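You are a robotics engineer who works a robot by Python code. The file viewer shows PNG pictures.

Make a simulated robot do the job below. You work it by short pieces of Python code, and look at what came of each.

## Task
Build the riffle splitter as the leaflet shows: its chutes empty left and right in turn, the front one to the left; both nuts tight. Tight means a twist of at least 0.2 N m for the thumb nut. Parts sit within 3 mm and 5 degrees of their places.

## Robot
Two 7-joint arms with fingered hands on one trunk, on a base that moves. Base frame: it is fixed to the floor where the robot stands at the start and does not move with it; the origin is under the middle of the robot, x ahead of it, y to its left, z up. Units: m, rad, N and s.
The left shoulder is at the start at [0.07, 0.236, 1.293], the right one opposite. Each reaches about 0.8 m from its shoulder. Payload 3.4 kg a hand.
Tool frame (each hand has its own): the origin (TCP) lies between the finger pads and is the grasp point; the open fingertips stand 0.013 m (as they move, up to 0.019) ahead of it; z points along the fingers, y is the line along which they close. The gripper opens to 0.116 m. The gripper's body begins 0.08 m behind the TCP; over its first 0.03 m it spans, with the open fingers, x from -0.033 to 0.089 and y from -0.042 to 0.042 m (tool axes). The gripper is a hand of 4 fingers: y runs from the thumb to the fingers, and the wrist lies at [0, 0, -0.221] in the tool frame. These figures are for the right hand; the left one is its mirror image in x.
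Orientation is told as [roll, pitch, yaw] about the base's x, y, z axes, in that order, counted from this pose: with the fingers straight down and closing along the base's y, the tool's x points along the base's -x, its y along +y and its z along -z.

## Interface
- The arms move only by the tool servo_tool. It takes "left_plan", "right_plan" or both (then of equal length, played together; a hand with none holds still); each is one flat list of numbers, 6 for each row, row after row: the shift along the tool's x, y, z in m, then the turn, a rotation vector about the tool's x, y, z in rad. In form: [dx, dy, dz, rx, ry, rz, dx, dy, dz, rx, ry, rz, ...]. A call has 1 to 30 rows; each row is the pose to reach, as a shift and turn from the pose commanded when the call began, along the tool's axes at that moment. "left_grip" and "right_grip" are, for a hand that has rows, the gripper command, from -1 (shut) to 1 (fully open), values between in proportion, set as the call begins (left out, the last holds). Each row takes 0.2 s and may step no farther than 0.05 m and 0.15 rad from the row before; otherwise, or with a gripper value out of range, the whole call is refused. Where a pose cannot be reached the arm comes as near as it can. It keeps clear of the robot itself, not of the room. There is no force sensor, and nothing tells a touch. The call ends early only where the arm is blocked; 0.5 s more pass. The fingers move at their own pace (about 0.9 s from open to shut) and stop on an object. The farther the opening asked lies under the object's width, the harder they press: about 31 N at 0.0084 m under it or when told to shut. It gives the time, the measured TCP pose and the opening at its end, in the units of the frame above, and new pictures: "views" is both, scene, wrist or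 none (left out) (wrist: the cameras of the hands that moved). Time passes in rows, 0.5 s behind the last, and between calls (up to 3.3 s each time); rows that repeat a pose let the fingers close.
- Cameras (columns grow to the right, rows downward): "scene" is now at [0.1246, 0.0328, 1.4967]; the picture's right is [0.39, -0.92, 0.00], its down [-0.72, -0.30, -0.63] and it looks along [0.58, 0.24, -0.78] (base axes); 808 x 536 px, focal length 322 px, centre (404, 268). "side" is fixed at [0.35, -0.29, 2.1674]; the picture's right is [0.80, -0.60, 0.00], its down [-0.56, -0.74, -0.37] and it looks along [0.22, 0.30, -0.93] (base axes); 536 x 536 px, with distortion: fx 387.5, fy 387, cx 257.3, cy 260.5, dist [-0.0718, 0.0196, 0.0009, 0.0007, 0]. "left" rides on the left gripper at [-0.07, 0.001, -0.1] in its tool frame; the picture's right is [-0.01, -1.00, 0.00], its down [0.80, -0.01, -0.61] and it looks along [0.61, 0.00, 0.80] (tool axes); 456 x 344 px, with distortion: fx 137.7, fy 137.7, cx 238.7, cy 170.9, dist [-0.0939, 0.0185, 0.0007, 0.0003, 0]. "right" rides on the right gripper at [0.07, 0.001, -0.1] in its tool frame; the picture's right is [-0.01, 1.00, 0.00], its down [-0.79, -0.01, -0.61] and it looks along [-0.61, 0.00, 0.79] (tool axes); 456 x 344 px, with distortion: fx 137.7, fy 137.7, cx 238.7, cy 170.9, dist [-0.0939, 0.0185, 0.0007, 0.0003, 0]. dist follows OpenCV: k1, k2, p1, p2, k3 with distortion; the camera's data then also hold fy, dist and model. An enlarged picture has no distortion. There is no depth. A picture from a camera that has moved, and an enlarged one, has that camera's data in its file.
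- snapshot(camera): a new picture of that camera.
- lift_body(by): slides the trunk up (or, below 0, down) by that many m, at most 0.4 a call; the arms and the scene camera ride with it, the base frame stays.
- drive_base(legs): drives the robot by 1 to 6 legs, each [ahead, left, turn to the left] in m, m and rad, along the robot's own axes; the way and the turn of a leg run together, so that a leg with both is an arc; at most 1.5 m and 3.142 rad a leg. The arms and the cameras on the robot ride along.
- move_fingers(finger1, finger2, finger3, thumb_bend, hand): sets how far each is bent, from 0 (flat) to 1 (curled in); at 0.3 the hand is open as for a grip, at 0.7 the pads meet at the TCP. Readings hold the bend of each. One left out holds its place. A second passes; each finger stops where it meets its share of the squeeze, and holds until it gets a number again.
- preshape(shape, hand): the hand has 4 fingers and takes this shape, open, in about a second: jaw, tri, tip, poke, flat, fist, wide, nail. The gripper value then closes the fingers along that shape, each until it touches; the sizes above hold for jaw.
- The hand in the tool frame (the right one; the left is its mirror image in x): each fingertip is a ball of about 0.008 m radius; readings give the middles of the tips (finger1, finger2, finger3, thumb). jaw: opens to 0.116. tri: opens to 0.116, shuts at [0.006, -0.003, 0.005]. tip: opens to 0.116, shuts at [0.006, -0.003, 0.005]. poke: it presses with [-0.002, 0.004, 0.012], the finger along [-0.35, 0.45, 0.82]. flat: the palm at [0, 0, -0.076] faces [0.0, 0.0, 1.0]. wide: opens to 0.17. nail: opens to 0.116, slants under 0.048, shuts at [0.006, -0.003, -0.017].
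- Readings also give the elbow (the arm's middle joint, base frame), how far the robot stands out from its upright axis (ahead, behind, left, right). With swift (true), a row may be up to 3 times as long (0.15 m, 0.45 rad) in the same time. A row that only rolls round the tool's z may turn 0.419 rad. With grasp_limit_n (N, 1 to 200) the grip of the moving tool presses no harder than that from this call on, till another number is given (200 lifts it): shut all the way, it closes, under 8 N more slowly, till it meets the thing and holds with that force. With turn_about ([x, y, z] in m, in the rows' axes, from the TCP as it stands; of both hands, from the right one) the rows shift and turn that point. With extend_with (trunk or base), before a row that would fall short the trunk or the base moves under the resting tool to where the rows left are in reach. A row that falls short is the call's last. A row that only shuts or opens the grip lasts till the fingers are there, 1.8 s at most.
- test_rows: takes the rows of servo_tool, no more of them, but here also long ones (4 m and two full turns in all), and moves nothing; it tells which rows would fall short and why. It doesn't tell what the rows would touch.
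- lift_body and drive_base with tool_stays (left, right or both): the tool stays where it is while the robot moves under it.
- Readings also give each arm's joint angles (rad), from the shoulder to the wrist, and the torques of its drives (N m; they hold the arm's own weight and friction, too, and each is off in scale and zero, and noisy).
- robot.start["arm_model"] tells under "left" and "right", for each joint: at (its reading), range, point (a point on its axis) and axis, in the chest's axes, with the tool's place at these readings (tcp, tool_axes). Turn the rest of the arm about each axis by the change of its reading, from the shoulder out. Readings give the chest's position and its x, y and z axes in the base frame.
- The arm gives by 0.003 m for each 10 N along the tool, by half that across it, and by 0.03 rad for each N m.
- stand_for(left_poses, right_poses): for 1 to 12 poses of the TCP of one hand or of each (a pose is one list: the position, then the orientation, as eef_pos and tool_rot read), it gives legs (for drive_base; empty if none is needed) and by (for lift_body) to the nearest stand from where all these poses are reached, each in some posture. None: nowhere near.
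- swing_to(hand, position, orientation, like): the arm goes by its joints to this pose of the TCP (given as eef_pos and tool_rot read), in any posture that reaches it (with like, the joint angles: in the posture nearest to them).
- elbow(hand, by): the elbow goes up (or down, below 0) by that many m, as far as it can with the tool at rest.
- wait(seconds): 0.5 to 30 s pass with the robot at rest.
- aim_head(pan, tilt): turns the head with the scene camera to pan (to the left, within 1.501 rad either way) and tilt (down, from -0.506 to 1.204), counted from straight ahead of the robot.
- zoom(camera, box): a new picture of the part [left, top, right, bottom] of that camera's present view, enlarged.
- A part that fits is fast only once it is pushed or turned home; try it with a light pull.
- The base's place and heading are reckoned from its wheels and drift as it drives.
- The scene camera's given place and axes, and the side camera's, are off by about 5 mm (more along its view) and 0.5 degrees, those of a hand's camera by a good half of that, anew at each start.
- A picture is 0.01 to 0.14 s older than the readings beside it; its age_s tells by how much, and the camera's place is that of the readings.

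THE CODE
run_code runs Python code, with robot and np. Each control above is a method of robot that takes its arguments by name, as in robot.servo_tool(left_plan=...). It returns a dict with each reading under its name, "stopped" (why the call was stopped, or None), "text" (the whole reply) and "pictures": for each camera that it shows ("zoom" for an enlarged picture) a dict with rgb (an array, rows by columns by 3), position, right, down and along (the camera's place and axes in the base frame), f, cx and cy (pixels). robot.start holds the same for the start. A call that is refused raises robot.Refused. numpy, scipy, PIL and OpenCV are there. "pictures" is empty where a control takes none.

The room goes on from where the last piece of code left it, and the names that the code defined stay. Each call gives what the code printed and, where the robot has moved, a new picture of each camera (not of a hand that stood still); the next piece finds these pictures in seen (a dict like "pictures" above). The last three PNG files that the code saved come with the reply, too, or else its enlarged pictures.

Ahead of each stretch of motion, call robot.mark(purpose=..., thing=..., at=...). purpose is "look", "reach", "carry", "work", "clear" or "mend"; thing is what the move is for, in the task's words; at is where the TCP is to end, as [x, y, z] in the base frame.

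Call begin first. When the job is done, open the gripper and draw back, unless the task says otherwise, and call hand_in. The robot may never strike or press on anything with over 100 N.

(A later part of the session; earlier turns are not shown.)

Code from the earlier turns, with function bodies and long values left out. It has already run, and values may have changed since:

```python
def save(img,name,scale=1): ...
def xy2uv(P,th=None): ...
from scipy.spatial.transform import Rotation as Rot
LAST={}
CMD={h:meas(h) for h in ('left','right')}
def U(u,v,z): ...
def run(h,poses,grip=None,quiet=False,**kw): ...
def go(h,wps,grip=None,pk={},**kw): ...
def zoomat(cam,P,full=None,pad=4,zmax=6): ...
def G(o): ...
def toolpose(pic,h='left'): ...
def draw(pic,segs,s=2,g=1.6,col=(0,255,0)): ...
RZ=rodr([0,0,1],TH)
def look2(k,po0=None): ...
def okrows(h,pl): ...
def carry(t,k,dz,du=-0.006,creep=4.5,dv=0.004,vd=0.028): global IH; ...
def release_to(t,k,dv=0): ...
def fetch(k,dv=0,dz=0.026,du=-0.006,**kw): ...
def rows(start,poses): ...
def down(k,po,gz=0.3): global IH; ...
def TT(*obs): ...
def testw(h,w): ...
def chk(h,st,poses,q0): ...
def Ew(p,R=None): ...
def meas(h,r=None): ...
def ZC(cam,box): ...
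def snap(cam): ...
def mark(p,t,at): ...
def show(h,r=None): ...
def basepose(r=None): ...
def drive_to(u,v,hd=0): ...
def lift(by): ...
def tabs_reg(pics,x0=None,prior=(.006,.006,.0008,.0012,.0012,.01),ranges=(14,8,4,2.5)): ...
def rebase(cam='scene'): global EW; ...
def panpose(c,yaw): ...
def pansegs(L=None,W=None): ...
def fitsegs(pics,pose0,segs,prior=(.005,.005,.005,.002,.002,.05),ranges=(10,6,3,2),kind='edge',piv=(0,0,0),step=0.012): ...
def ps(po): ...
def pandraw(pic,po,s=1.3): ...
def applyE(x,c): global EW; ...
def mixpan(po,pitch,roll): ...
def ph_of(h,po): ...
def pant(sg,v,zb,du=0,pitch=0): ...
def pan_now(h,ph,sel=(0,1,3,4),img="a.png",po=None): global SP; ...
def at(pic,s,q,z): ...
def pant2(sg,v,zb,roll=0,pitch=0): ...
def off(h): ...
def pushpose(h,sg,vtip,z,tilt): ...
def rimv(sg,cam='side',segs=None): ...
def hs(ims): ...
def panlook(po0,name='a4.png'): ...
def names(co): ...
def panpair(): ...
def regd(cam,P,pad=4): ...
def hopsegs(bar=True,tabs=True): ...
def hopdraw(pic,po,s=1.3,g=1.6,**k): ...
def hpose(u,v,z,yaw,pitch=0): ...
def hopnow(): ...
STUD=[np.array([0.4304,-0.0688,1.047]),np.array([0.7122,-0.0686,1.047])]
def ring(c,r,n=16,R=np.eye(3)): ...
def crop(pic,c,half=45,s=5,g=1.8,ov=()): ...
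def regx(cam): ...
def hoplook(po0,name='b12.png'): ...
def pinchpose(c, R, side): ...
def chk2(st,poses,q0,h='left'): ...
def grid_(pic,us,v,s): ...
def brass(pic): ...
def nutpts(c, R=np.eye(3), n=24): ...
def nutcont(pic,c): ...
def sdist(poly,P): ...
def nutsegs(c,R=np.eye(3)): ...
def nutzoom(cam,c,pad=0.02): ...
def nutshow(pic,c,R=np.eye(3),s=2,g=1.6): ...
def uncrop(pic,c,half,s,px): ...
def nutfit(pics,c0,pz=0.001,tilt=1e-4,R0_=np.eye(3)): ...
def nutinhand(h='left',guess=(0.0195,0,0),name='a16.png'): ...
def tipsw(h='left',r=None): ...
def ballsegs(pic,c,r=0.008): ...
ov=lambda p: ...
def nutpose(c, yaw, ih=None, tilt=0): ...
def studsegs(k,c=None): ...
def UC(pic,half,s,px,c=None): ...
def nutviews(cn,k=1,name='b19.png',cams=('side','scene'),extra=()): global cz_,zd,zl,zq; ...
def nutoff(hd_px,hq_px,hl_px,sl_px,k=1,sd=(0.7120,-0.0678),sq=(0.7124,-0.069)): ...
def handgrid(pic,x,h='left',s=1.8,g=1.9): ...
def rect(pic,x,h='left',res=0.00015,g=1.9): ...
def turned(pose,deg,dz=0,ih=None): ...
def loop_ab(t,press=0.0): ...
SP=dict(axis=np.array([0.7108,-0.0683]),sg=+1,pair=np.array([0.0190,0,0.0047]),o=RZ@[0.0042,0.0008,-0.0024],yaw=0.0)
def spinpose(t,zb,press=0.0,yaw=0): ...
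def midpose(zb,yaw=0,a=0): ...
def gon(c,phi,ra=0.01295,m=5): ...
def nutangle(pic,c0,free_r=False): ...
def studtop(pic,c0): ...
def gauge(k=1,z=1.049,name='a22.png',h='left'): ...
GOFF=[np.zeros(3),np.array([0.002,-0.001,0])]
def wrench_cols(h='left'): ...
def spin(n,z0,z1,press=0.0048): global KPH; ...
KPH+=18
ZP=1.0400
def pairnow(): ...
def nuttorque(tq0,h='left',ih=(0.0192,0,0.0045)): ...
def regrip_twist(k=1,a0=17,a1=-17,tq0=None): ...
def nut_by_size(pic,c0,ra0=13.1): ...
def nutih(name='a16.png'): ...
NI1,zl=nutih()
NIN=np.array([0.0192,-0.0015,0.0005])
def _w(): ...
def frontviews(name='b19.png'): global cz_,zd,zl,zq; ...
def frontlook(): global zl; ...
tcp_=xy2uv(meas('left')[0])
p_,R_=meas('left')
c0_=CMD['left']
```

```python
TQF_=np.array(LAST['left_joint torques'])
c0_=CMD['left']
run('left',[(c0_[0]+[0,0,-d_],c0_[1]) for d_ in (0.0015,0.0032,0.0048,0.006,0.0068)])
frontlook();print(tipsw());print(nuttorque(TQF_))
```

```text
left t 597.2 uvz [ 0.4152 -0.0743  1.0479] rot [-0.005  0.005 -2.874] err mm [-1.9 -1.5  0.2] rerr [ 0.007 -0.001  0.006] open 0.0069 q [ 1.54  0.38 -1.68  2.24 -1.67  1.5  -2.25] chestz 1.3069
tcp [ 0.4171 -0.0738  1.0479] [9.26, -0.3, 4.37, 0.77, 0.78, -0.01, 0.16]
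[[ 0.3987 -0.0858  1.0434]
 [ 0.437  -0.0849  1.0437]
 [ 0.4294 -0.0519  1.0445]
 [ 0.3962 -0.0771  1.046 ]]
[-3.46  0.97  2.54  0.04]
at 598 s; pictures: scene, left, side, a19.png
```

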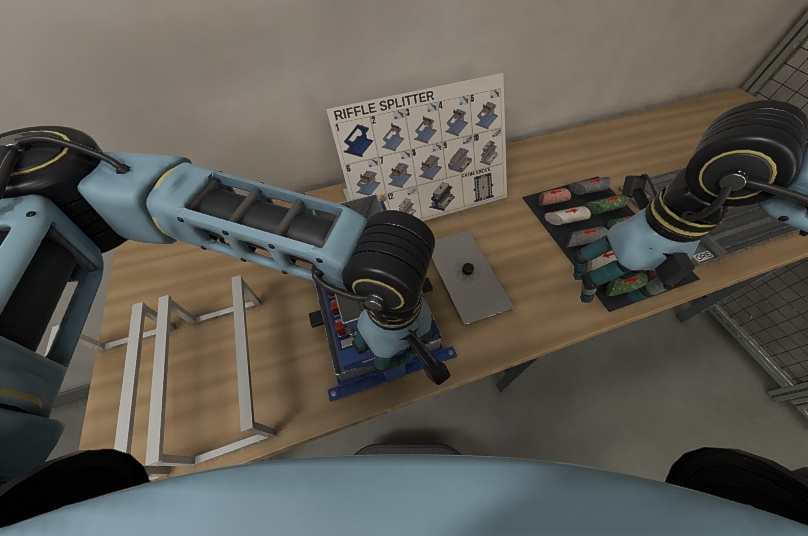

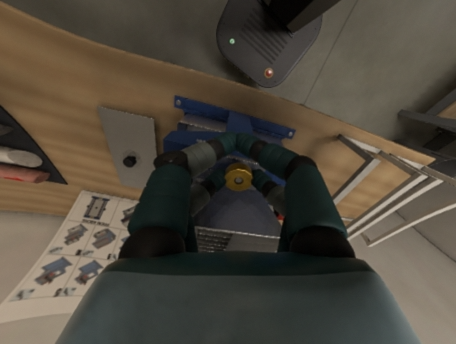

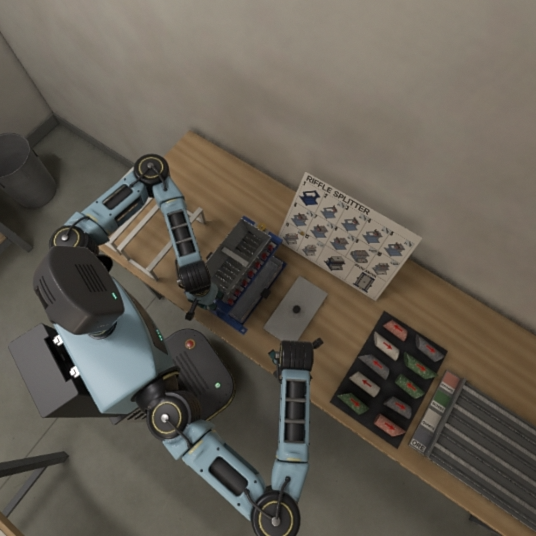

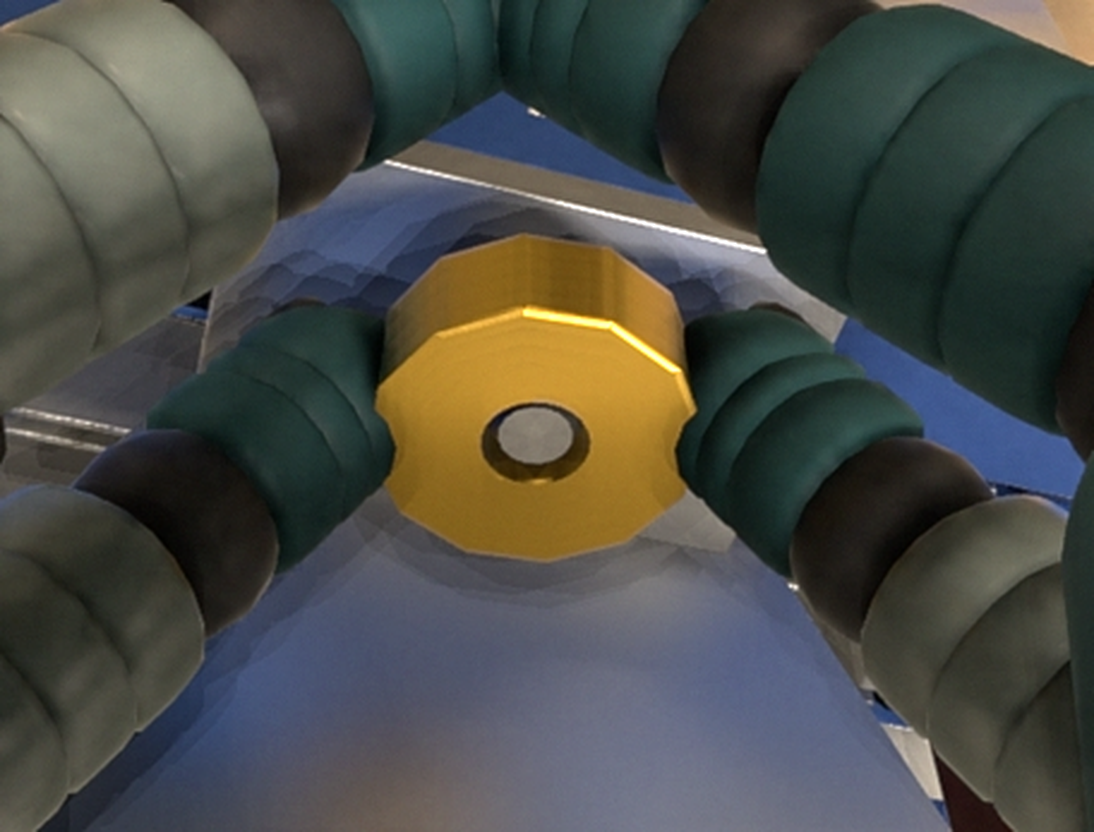

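```python
GOFF[0]=np.array([0.0035,0.0005,0])
r_=gauge(0,z=1.048)
p_,R_=meas('left');print(xy2uv(p_+R_@NIN),xy2uv(off('left'))-xy2uv(np.zeros(3)))
```

```text
nut angle 3.3  top over stud top 0.58 mm  side off 0.00  r 13.16 q 0.46 0.79 stud [ 0.4352 -0.0675  1.047 ]
[ 0.4334 -0.0678  1.0475] [ 0.0019  0.0015 -0.0002]
at 601 s; pictures: a22.png
```

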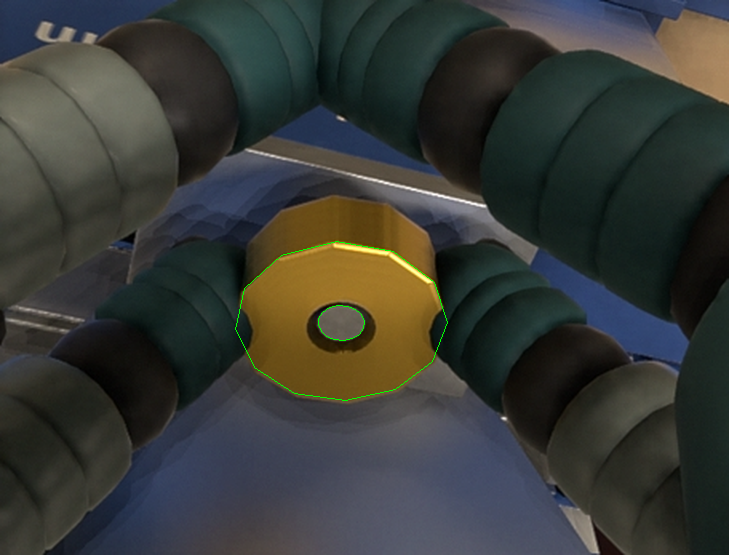

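```python
c0_=CMD['left'];mark('work','front thumb nut',turned(c0_,-32,-0.0015)[0])
run('left',[turned(c0_,-a_,-dz_) for a_,dz_ in ((3,0.0007),(9,0.0012),(16,0.0015),(23,0.0015),(29,0.0015),(32,0.0015))])
r_=gauge(0,z=1.048);print(tipsw(),LAST['left_joint torques'],nuttorque(TQF_))
```

```text
left t 603.1 uvz [ 0.4152 -0.0647  1.0474] rot [-0.003  0.005  2.85 ] err mm [-1.3 -2.5  1.2] rerr [ 0.003 -0.005  0.005] open 0.0069 q [ 1.58  0.42 -1.72  2.28 -1.66  1.46 -2.81] chestz 1.3075
nut angle 3.0  top over stud top 0.86 mm  side off 0.12  r 13.48 q 0.41 0.77 stud [ 0.4361 -0.0694  1.047 ]
[[ 0.3951 -0.0656  1.0429]
 [ 0.4281 -0.0852  1.0432]
 [ 0.4392 -0.0532  1.044 ]
 [ 0.3976 -0.0569  1.0455]] [9.34, 1.26, 2.84, 0.64, 0.76, 0.67, 0.11] [-2.18  4.25 -0.06 -0.04]
at 604 s; pictures: scene, left, side, a22.png
```

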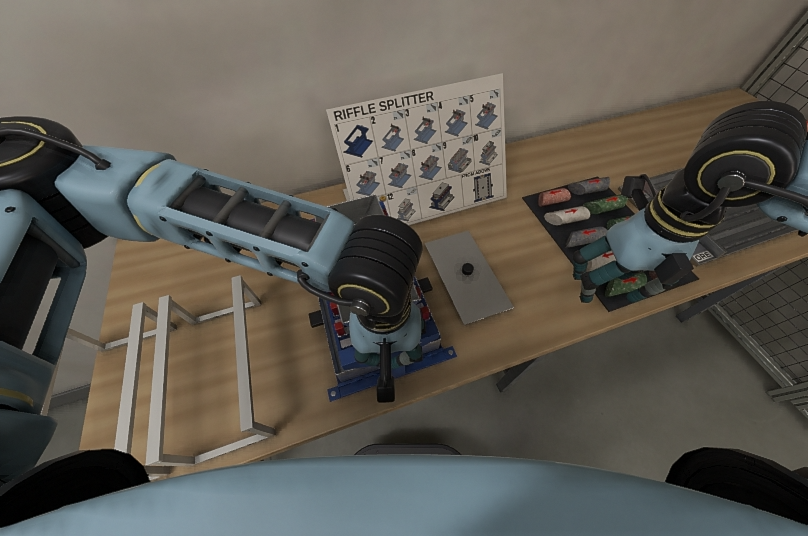

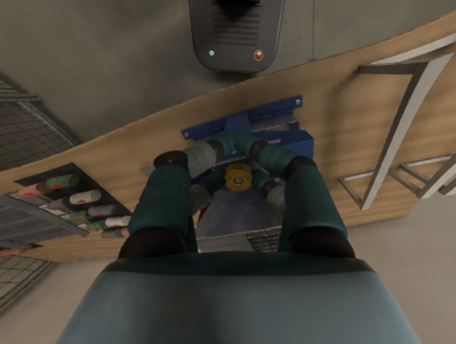

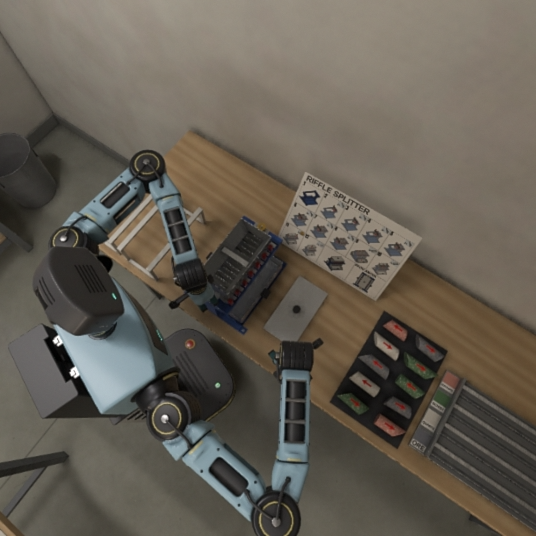

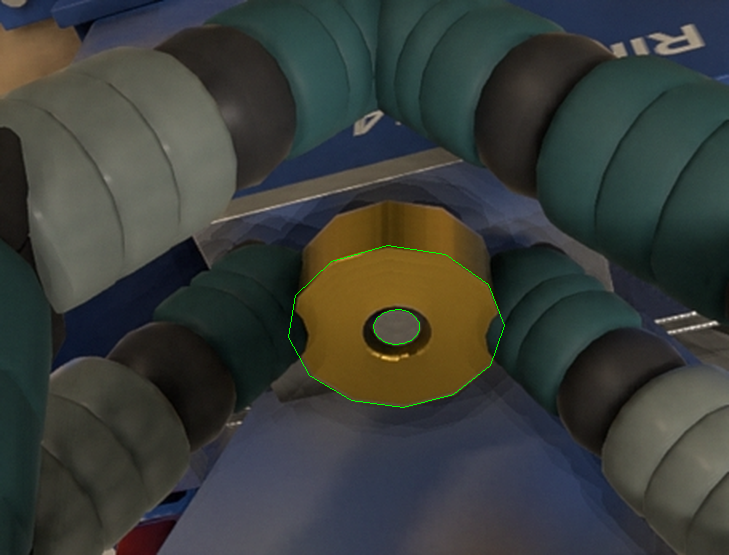

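```python
SP=dict(axis=np.array([0.4334,-0.0688]),sg=-1,pair=np.array([0.019,0,0.0047]),o=RZ@np.array([0.0016,0.002,-0.0002]),yaw=-np.pi)
print(xy2uv(midpose(1.0445,-17)[0]),xy2uv(CMD['left'][0]),Rot.from_matrix(midpose(1.0445,-17)[1]@CMD['left'][1].T).as_rotvec())
mark('work','front thumb nut',midpose(1.043)[0])
KPH=7
rs_=[CMD['left']]*3+[midpose(z_,y_,a_) for z_,y_,a_ in ((1.0435,-13,0.002),(1.0448,-7,0.007),(1.0455,-2,0.0125))]+[spinpose(0.5,1.0455,0.0048)]
rs_+=[spinpose((KPH+k_)/12,1.0455-0.0008*(k_+1)/24,0.0048) for k_ in range(24)];KPH+=24
run('left',rs_,grip=G(0.032))
print(tipsw(),LAST['left_joint torques'])
r_=gauge(0,z=1.047)
```

```text
[ 0.4168 -0.0612  1.049 ] [ 0.4165 -0.0622  1.0462] [0. 0. 0.]
left t 613.5 uvz [ 0.3976 -0.0655  1.0507] rot [-0.01   0.004 -3.141] err mm [-2.9  1.3  1. ] rerr [ 0.011 -0.001  0.001] open 0.0317 q [ 1.56  0.37 -1.69  2.28 -1.66  1.49 -2.46] chestz 1.3088
[[ 0.3786 -0.0891  1.0472]
 [ 0.4171 -0.0835  1.0481]
 [ 0.4168 -0.041   1.0469]
 [ 0.378  -0.0417  1.0472]] [9.36, -0.04, 4.64, -0.63, 0.05, 0.03, 0.12]
nut angle 9.2  top over stud top -0.11 mm  side off 0.04  r 13.29 q 0.48 0.79 stud [ 0.4367 -0.069   1.047 ]
at 614 s; pictures: scene, left, side, a22.png
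```

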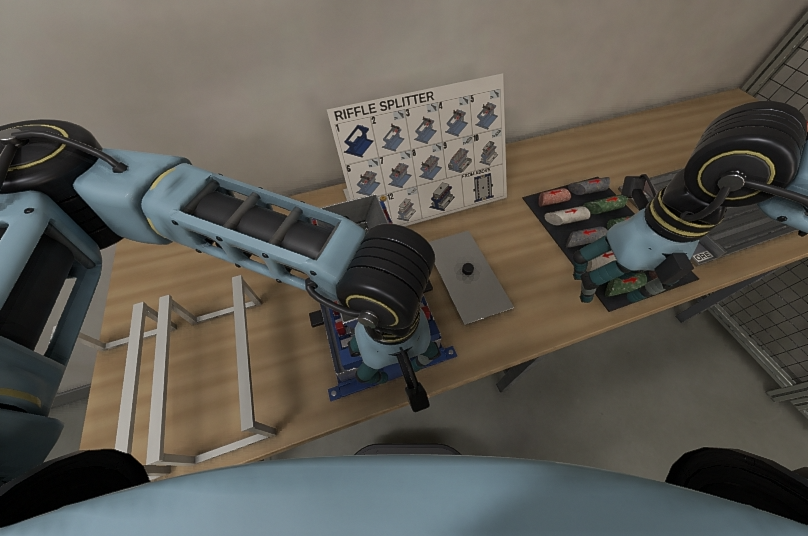

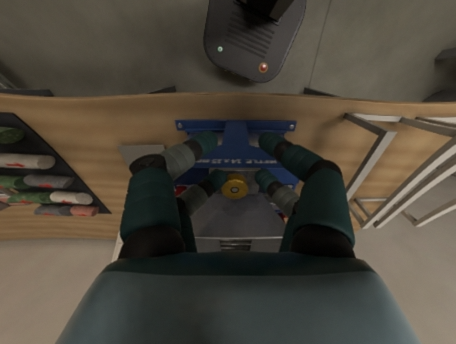

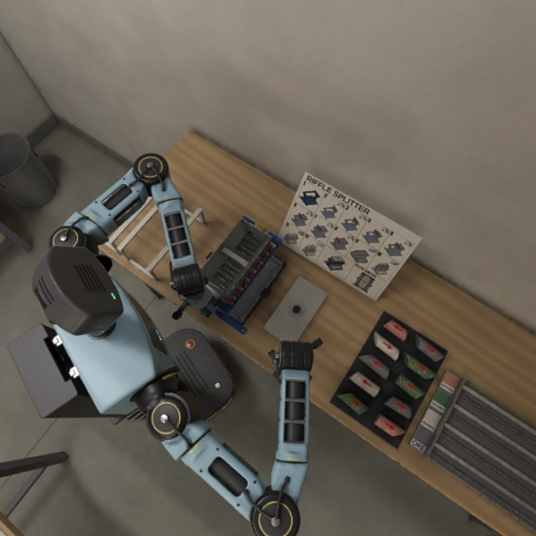

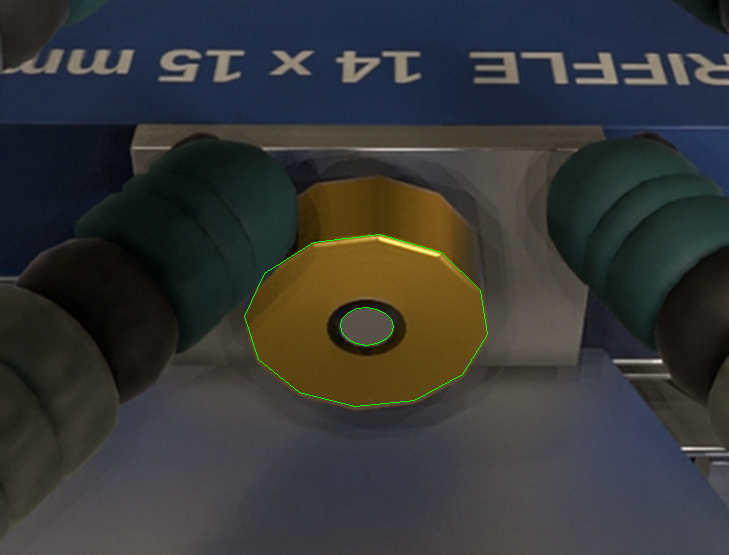

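```python
SP['o']=RZ@np.array([0.002,0.0012,-0.001])
spin(60,1.0440,1.0425)
print(tipsw());r_=gauge(0,z=1.046)
```

```text
t 626.9 [-0.0169 -0.0012  1.0433] [9.06, 1.12, 4.84, 0.19, 0.01, -0.06, 0.09]
[[ 0.3785 -0.0939  1.0444]
 [ 0.416  -0.0912  1.0433]
 [ 0.4164 -0.0452  1.0431]
 [ 0.3778 -0.0465  1.0444]]
nut angle 15.4  top over stud top -1.92 mm  side off 0.01  r 13.15 q 0.48 0.73 stud [ 0.4353 -0.0687  1.047 ]
at 627 s; pictures: scene, left, side, a22.png
```

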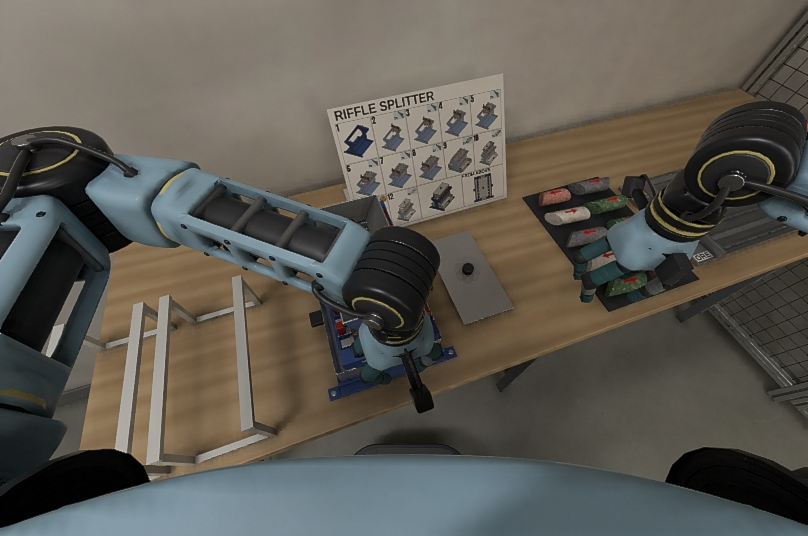

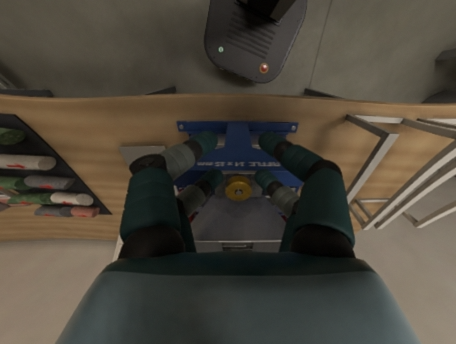

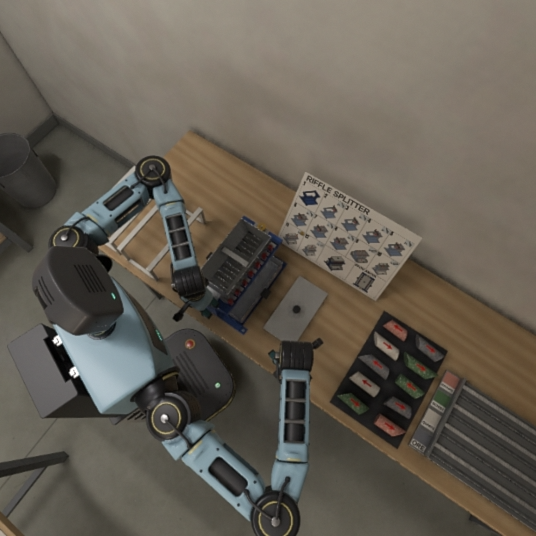

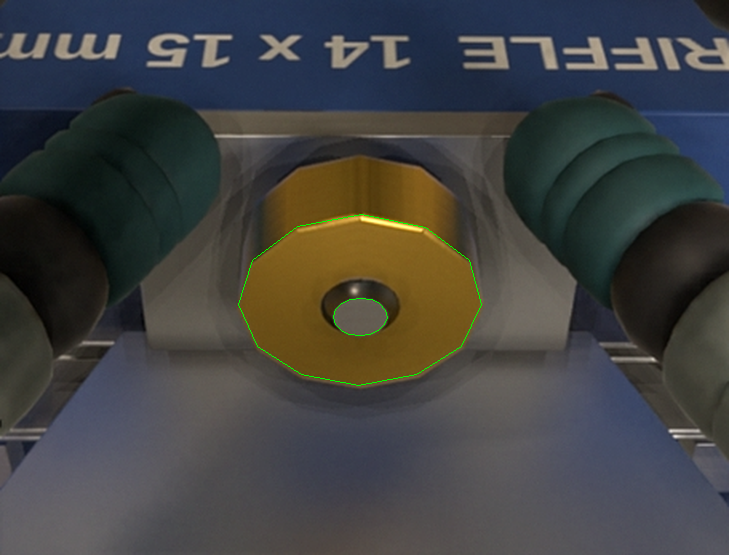

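```python
spin(48,1.0422,1.0416)
print(tipsw());r_=gauge(0,z=1.045)
```

```text
t 637.9 [-0.017   0.0002  1.0411] [9.44, 0.97, 4.61, 0.04, -0.02, -0.05, 0.07]
[[ 0.3784 -0.0925  1.0422]
 [ 0.4166 -0.0896  1.0423]
 [ 0.4164 -0.0446  1.0413]
 [ 0.3777 -0.0451  1.0422]]
nut angle 29.2  top over stud top -3.40 mm  side off 0.02  r 13.32 q 0.49 0.63 stud [ 0.4372 -0.0688  1.047 ]
at 638 s; pictures: scene, side, a22.png
```

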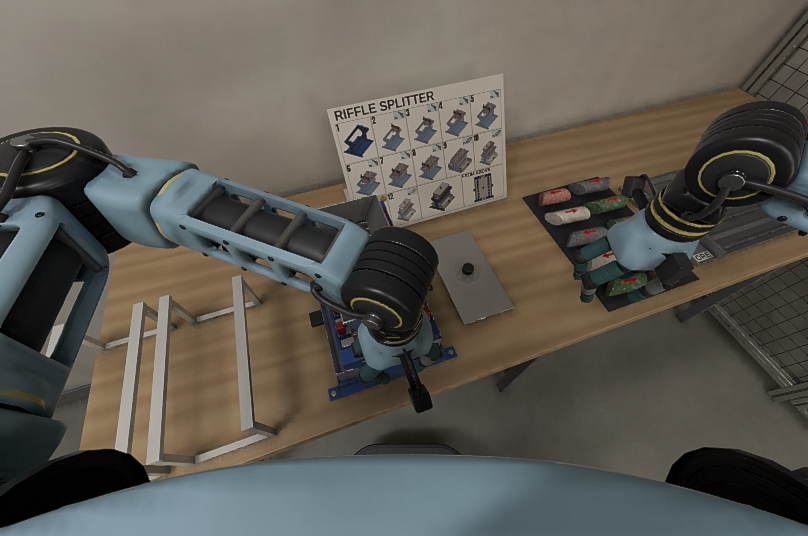

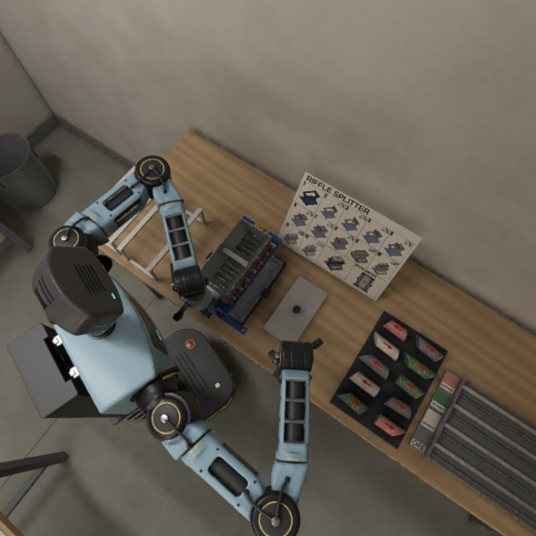

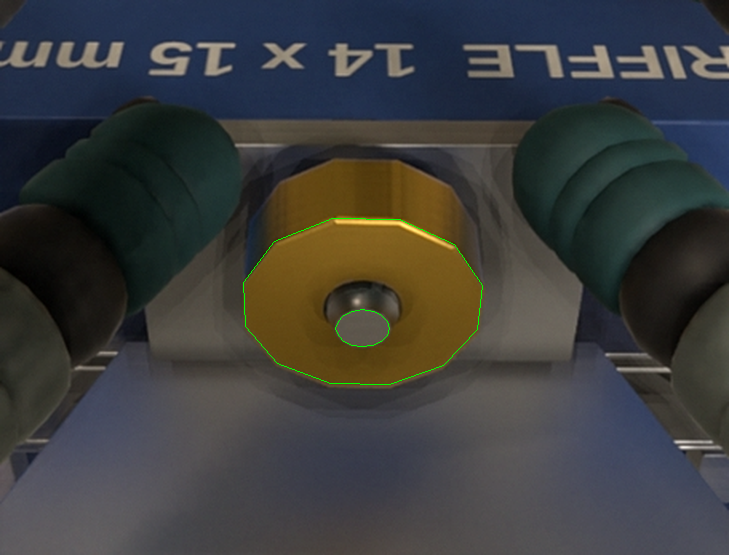

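```python
spin(12,1.0420,1.0420)
print(tipsw());r_=gauge(0,z=1.045)
```

```text
t 641.0 [-0.0145 -0.0006  1.0446] [9.92, 0.43, 5.01, 0.3, 0.02, -0.08, 0.15]
[[ 0.3809 -0.0933  1.0457]
 [ 0.4191 -0.0904  1.0458]
 [ 0.4183 -0.0463  1.0459]
 [ 0.3802 -0.0459  1.0457]]
nut angle 15.0  top over stud top -3.89 mm  side off 0.01  r 13.07 q 0.49 0.62 stud [ 0.4364 -0.0677  1.047 ]
at 641 s; pictures: scene, side, a22.png
```

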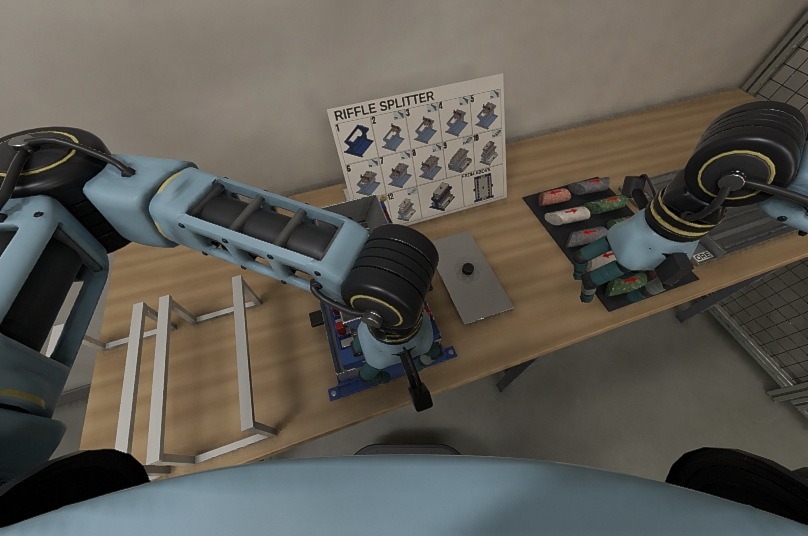

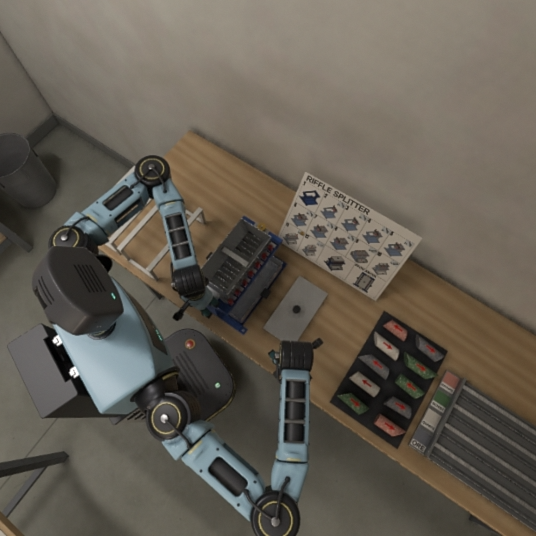

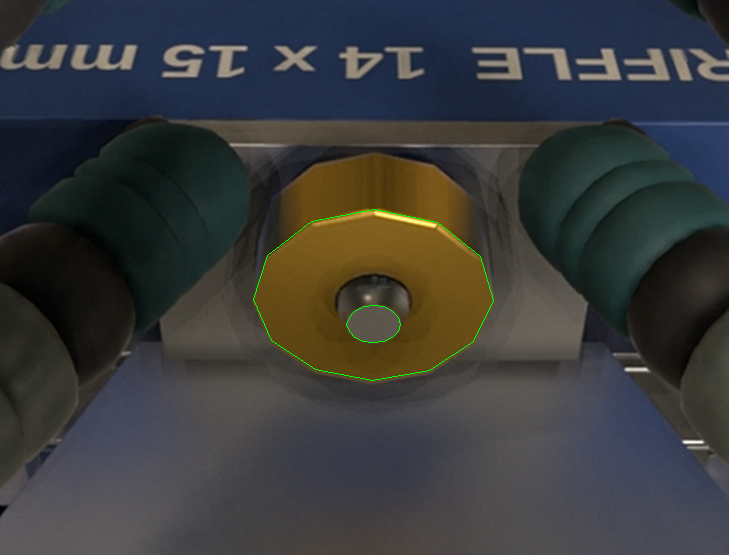

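```python
ZP=1.0412
run('left',[midpose(z_,y_,a_) for z_,y_,a_ in ((1.0418,2,0.012),(1.0414,7,0.007),(ZP,12,0.0025),(ZP,15.5,0.0004),(ZP,16,0))])
t_=tipsw();print(t_,(t_[1]+t_[2])/2,LAST['left_joint torques']);TQ0=np.array(LAST['left_joint torques'])
r_=gauge(0,z=1.045)
```

```text
left t 642.4 uvz [ 0.4148 -0.0739  1.0459] rot [-0.007  0.003 -2.856] err mm [-2.4 -1.   1. ] rerr [0.007 0.001 0.006] open 0.0325 q [ 1.52  0.38 -1.67  2.23 -1.68  1.51 -2.24] chestz 1.3086
[[ 0.4031 -0.102   1.0425]
 [ 0.4393 -0.0911  1.0413]
 [ 0.426  -0.0465  1.0425]
 [ 0.3893 -0.0566  1.0423]] [ 0.4327 -0.0688  1.0419] [9.4, -0.08, 4.78, -0.06, 0.09, 0.01, 0.11]
nut angle 15.6  top over stud top -3.85 mm  side off 0.02  r 13.06 q 0.48 0.65 stud [ 0.4349 -0.0671  1.047 ]
at 642 s; pictures: scene, left, side, a22.png
```

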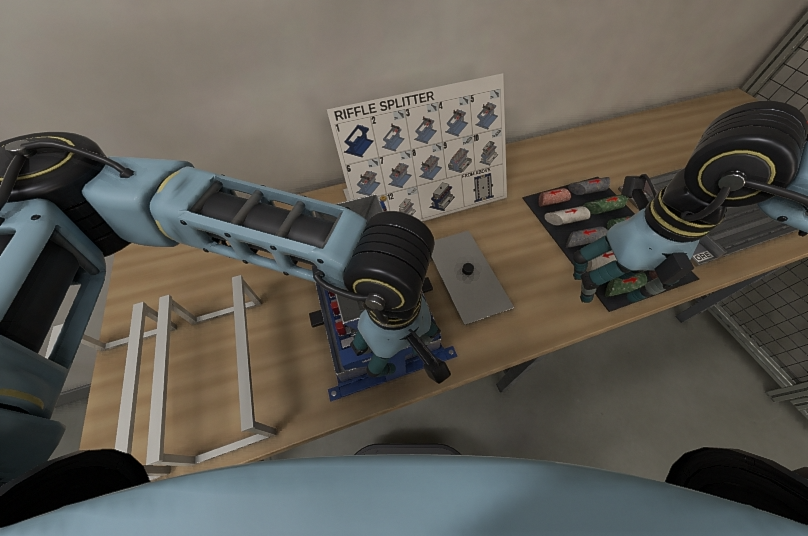

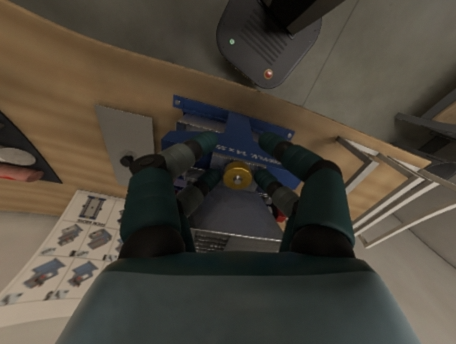

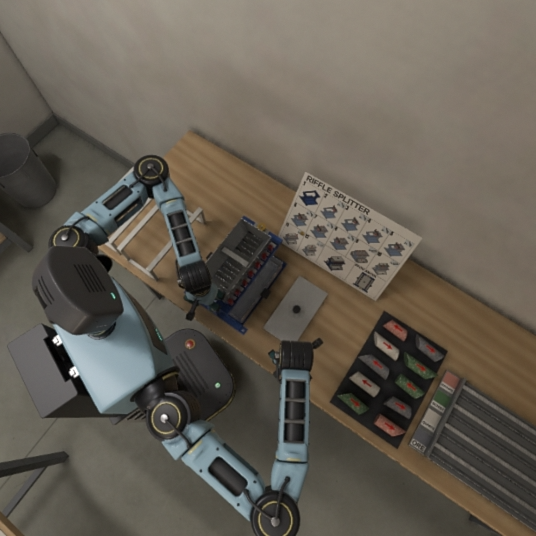

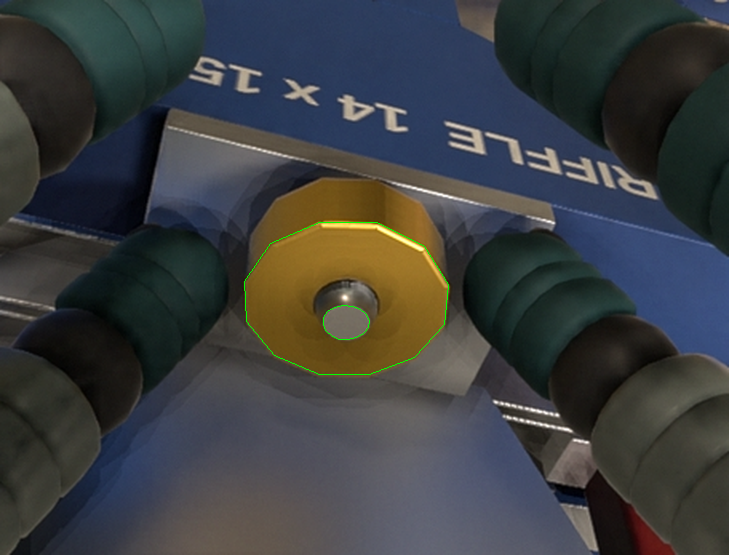

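```python
c0_=CMD['left']
run('left',[c0_]*7+[turned(c0_,-a_,ih=SP['pair']) for a_ in(4,10,17,23,29,33)],grip=-1)
print(LAST['left_joint torques'],nuttorque(TQ0,ih=SP['pair']));t_=tipsw();print(t_,(t_[1]+t_[2])/2)
r_=gauge(0,z=1.045)
```

```text
left t 650.4 uvz [ 0.4146 -0.0629  1.0462] rot [-0.005 -0.001  2.846] err mm [-2.7 -0.8  1.3] rerr [0.005 0.001 0.001] open 0.0049 q [ 1.54  0.42 -1.7   2.27 -1.69  1.48 -2.82] chestz 1.312
[10.61, 0.46, 4.4, 0.75, 0.53, 0.55, 0.05] [-1.36  3.1   3.32 -0.12]
[[ 0.3942 -0.0634  1.0418]
 [ 0.4279 -0.0846  1.0421]
 [ 0.4375 -0.0527  1.0425]
 [ 0.3974 -0.0544  1.0431]] [ 0.4327 -0.0686  1.0423]
nut angle 11.1  top over stud top -3.52 mm  side off 0.20  r 13.07 q 0.36 0.62 stud [ 0.4357 -0.0691  1.047 ]
at 650 s; pictures: scene, left, side, a22.png
```

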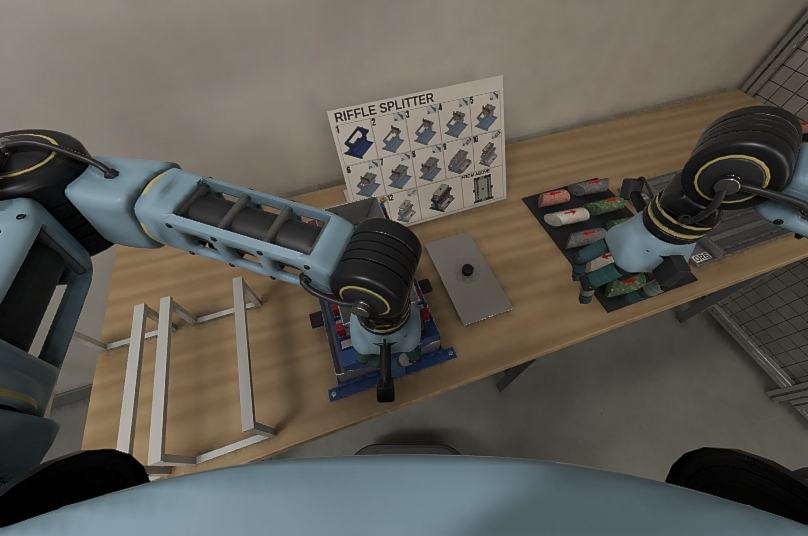

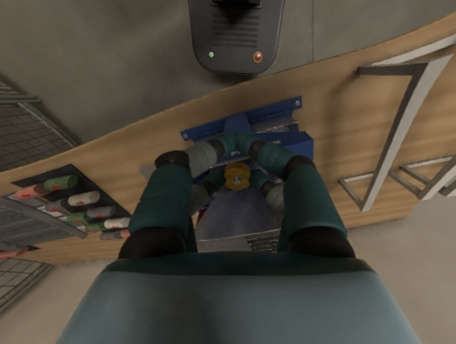

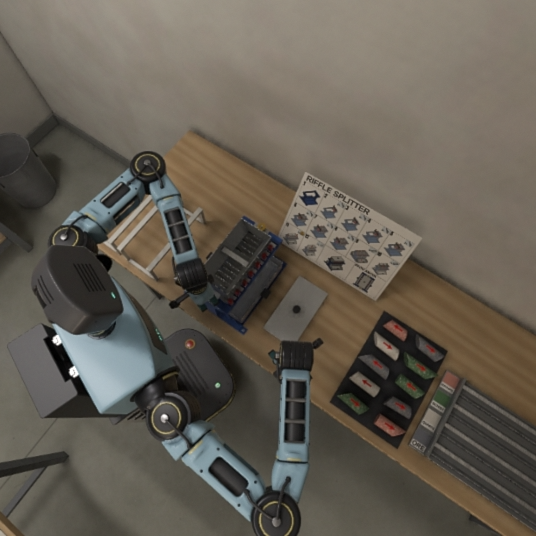

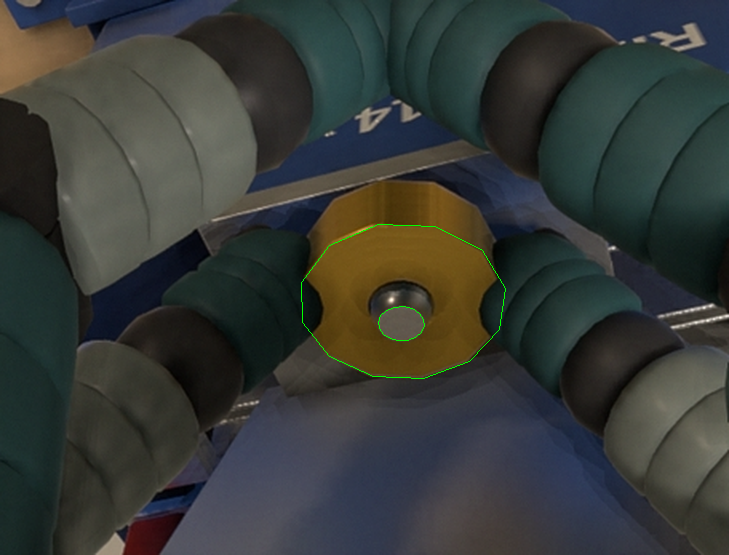

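```python
ZP=1.0408
regrip_twist(0,a0=16,a1=-17)
t_=tipsw();print(t_,(t_[1]+t_[2])/2);show('left')
```

```text
free [9.72, 0.3, 4.91, 0.11, -0.01, -0.02, 0.12]
nut angle 10.2  top over stud top -4.11 mm  side off 0.03  r 13.51 q 0.46 0.61 stud [ 0.437  -0.0681  1.047 ]
left t 661.3 uvz [ 0.414  -0.0623  1.0426] rot [-0.006 -0.001  2.854] err mm [-3.2 -0.2 -1.9] rerr [0.006 0.001 0.009] open 0.0045 q [ 1.53  0.42 -1.71  2.27 -1.7   1.48 -2.81] chestz 1.3106
[10.28, -0.33, 4.65, 0.49, 0.3, 0.13, 0.11] [-0.98  0.9   2.07 -0.02] [[-0.0187, 0.0065, 0.0039], [0.0181, 0.0181, 0.0052], [0.0191, -0.0173, 0.0043], [-0.019, -0.0033, 0.0026]]
nut angle 0.8  top over stud top -3.77 mm  side off 0.19  r 13.54 q 0.41 0.60 stud [ 0.4359 -0.0685  1.047 ]
[[ 0.3943 -0.0632  1.0387]
 [ 0.4263 -0.0847  1.0373]
 [ 0.4373 -0.0511  1.0384]
 [ 0.3967 -0.0537  1.04  ]] [ 0.4318 -0.0679  1.0378]
left t 661.3 uvz [ 0.414  -0.0623  1.0426] rot [-0.006 -0.001  2.854] err mm [-3.2 -0.2 -1.9] rerr [0.006 0.001 0.009] open 0.0045 q [ 1.53  0.42 -1.71  2.27 -1.7   1.48 -2.81] chestz 1.3106
at 661 s; pictures: scene, side, a22.png
```

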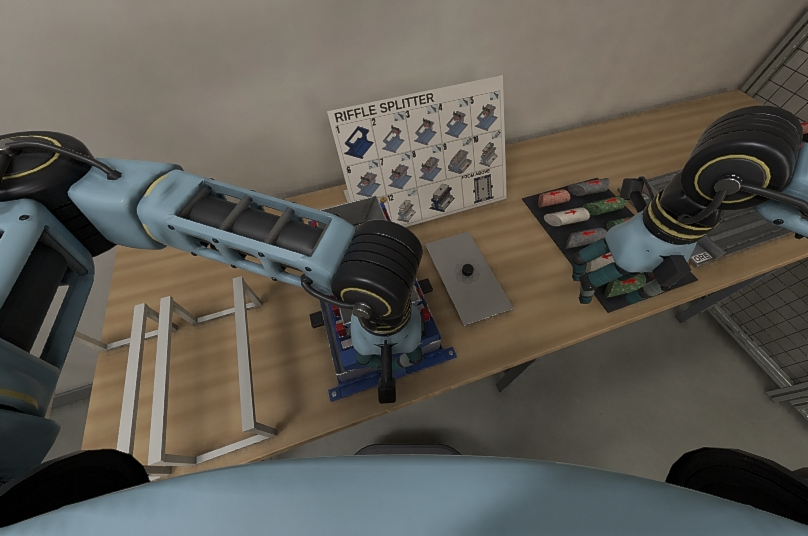

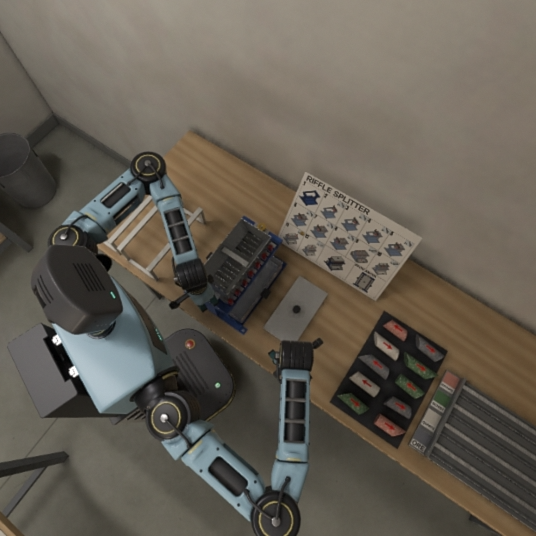

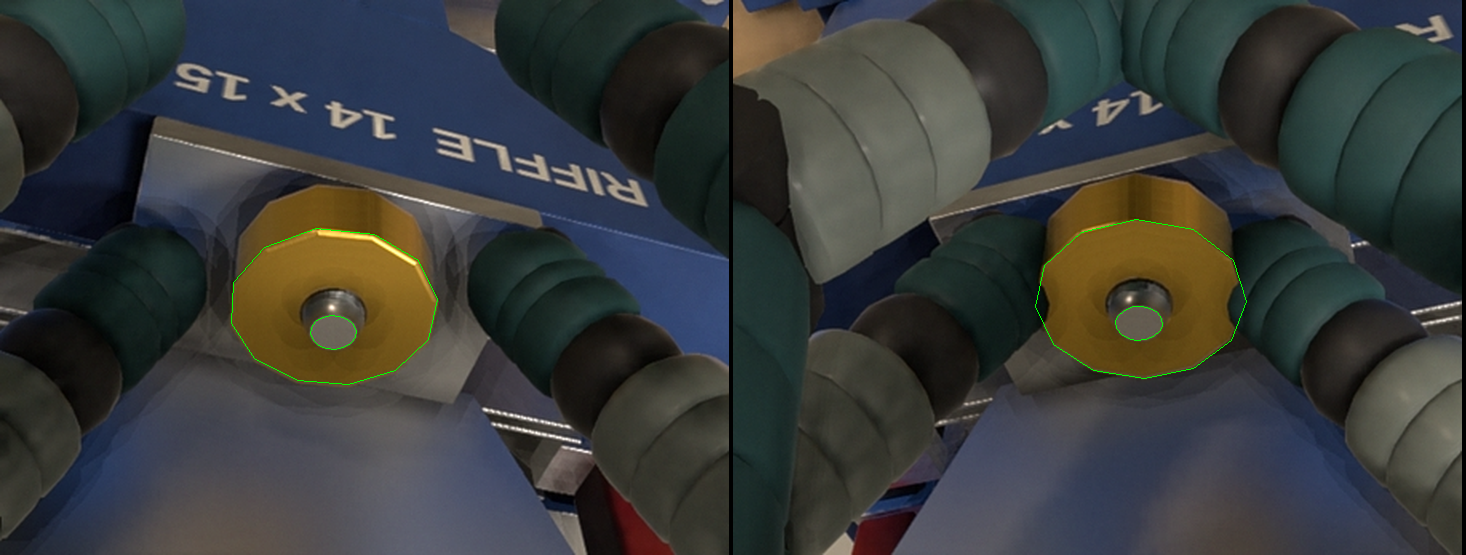

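```python
KPH=7
rs_=[CMD['left']]*3+[midpose(z_,y_,a_) for z_,y_,a_ in ((1.0414,-13,0.002),(1.0418,-7,0.007),(1.042,-2,0.0125))]+[spinpose(0.5,1.042,0.0048)]
rs_+=[spinpose((KPH+k_)/12,1.0418,0.0048) for k_ in range(12)];KPH+=12
run('left',rs_,grip=G(0.032))
print(tipsw(),LAST['left_joint torques'])
r_=gauge(0,z=1.044)
```

```text
left t 666.3 uvz [ 0.3996 -0.0683  1.0469] rot [-0.004  0.005 -3.136] err mm [-1.3 -0.7  0.9] rerr [ 0.005 -0.004  0.006] open 0.0312 q [ 1.52  0.36 -1.69  2.28 -1.7   1.51 -2.46] chestz 1.3106
[[ 0.3808 -0.0929  1.0422]
 [ 0.4189 -0.0888  1.0432]
 [ 0.4182 -0.0444  1.0421]
 [ 0.3808 -0.0445  1.042 ]] [9.74, 1.0, 5.09, 0.29, 0.15, 0.0, 0.07]
nut angle 13.7  top over stud top -1.21 mm  side off 1.34  r 13.33 q 0.49 0.33 stud [ 0.4355 -0.0676  1.047 ]
at 666 s; pictures: scene, left, side, a22.png
```

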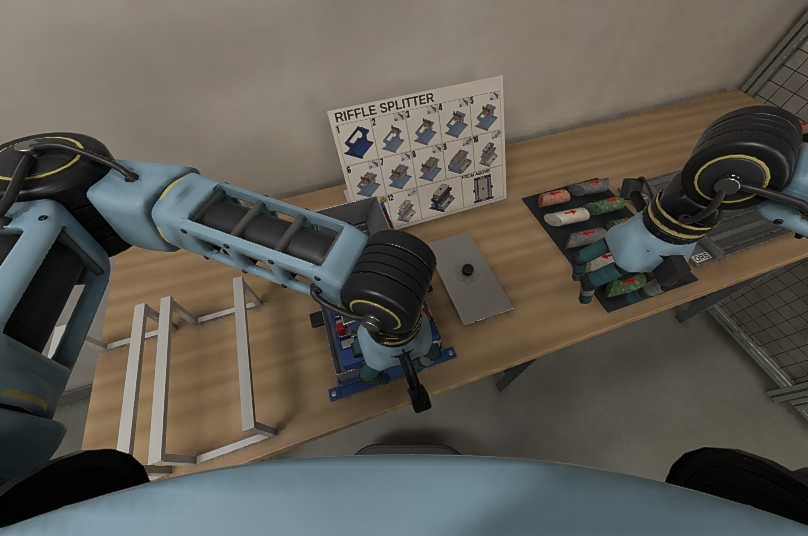

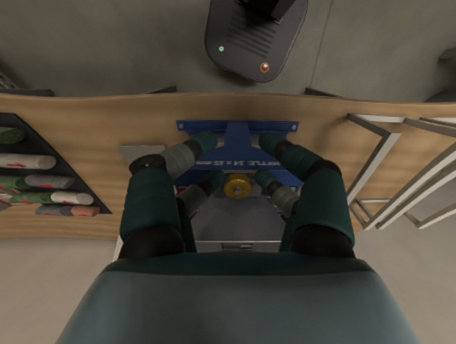

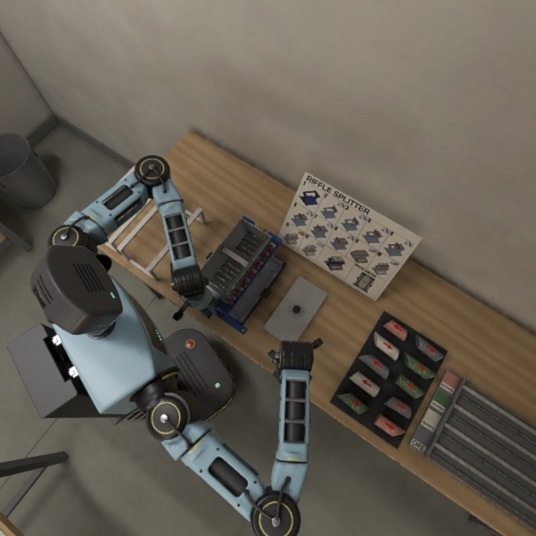

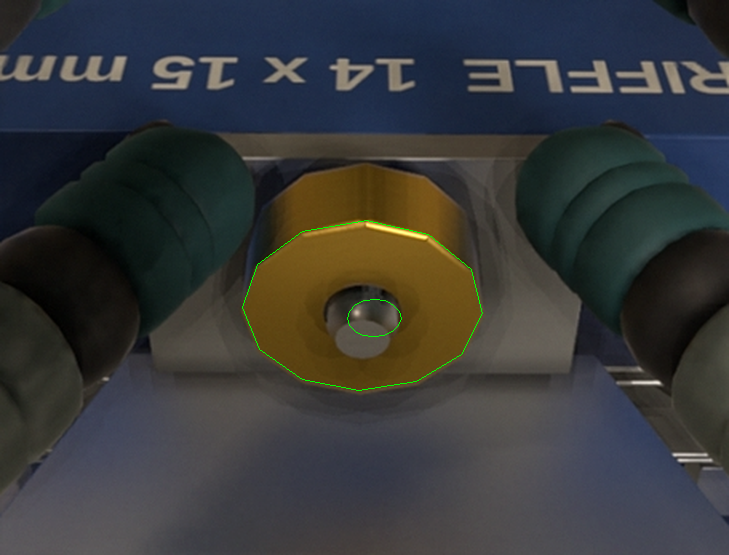

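```python
GOFF[0]=np.array([0.0062,0.0,0])
def gauge0(z=1.044,name='a22.png'):
    pic=zoomat('left',[STUD[0]+[a*0.024,b*0.024,c] for a in(1,-1) for b in(1,-1) for c in(-0.012,0.012)])
    s,qs=studtop(pic,STUD[0]+GOFF[0]);cam=xy2uv(pic['position'])
    c,phi,ra,q=nutangle(pic,np.array([s[0]-0.002,s[1],z]))
    d=(cam-c);t=-((c-s)[:2]@d[:2])/(d[:2]@d[:2]);cz=c+t*d
    print('nut angle %.1f  top over stud top %.2f mm  side off %.2f  r %.2f q %.2f %.2f'%(phi,(cz[2]-1.047)*1000,np.linalg.norm((cz-s)[:2])*1000,ra,q,qs),'stud',s.round(4))
    V=[c+ra/1000/np.cos(np.pi/12)*np.array([np.cos(a),np.sin(a),0]) for a in np.radians(phi+15+30*np.arange(13))]
    im=draw(pic,list(zip(V[:-1],V[1:]))+ring(s,0.003),1.6,1.4)
    if name: save(im,name)
    return phi,cz[2]-1.047,im
r_=gauge0()
```

```text
nut angle 13.8  top over stud top -4.60 mm  side off 0.03  r 13.33 q 0.49 0.58 stud [ 0.4389 -0.0689  1.047 ]
at 666 s; pictures: a22.png
```

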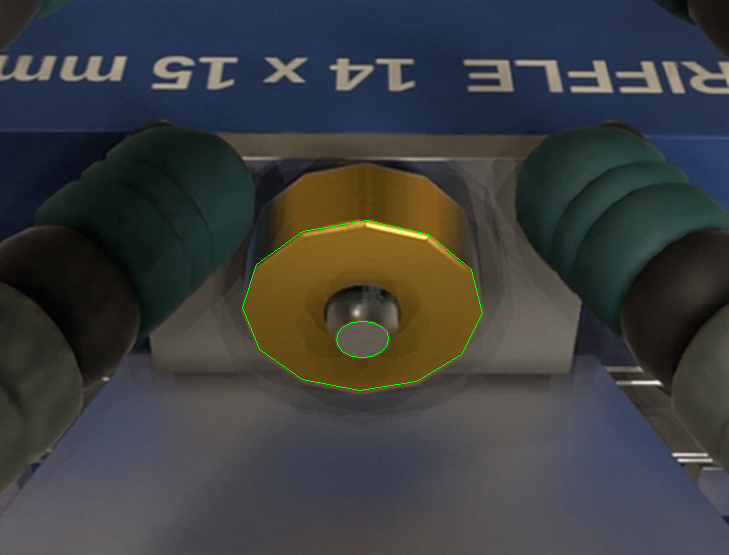

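```python
spin(12,1.0416,1.0416)
print(tipsw());r_=gauge0(z=1.0435)
```

```text
t 669.4 [-0.0139  0.0014  1.0445] [9.48, 0.08, 4.52, -0.15, 0.01, -0.08, 0.06]
[[ 0.3816 -0.0921  1.0444]
 [ 0.4203 -0.0893  1.0444]
 [ 0.419  -0.0436  1.0443]
 [ 0.3816 -0.0437  1.0442]]
nut angle 28.7  top over stud top -4.62 mm  side off 0.02  r 13.32 q 0.48 0.58 stud [ 0.4379 -0.0688  1.047 ]
at 669 s; pictures: scene, side, a22.png
```

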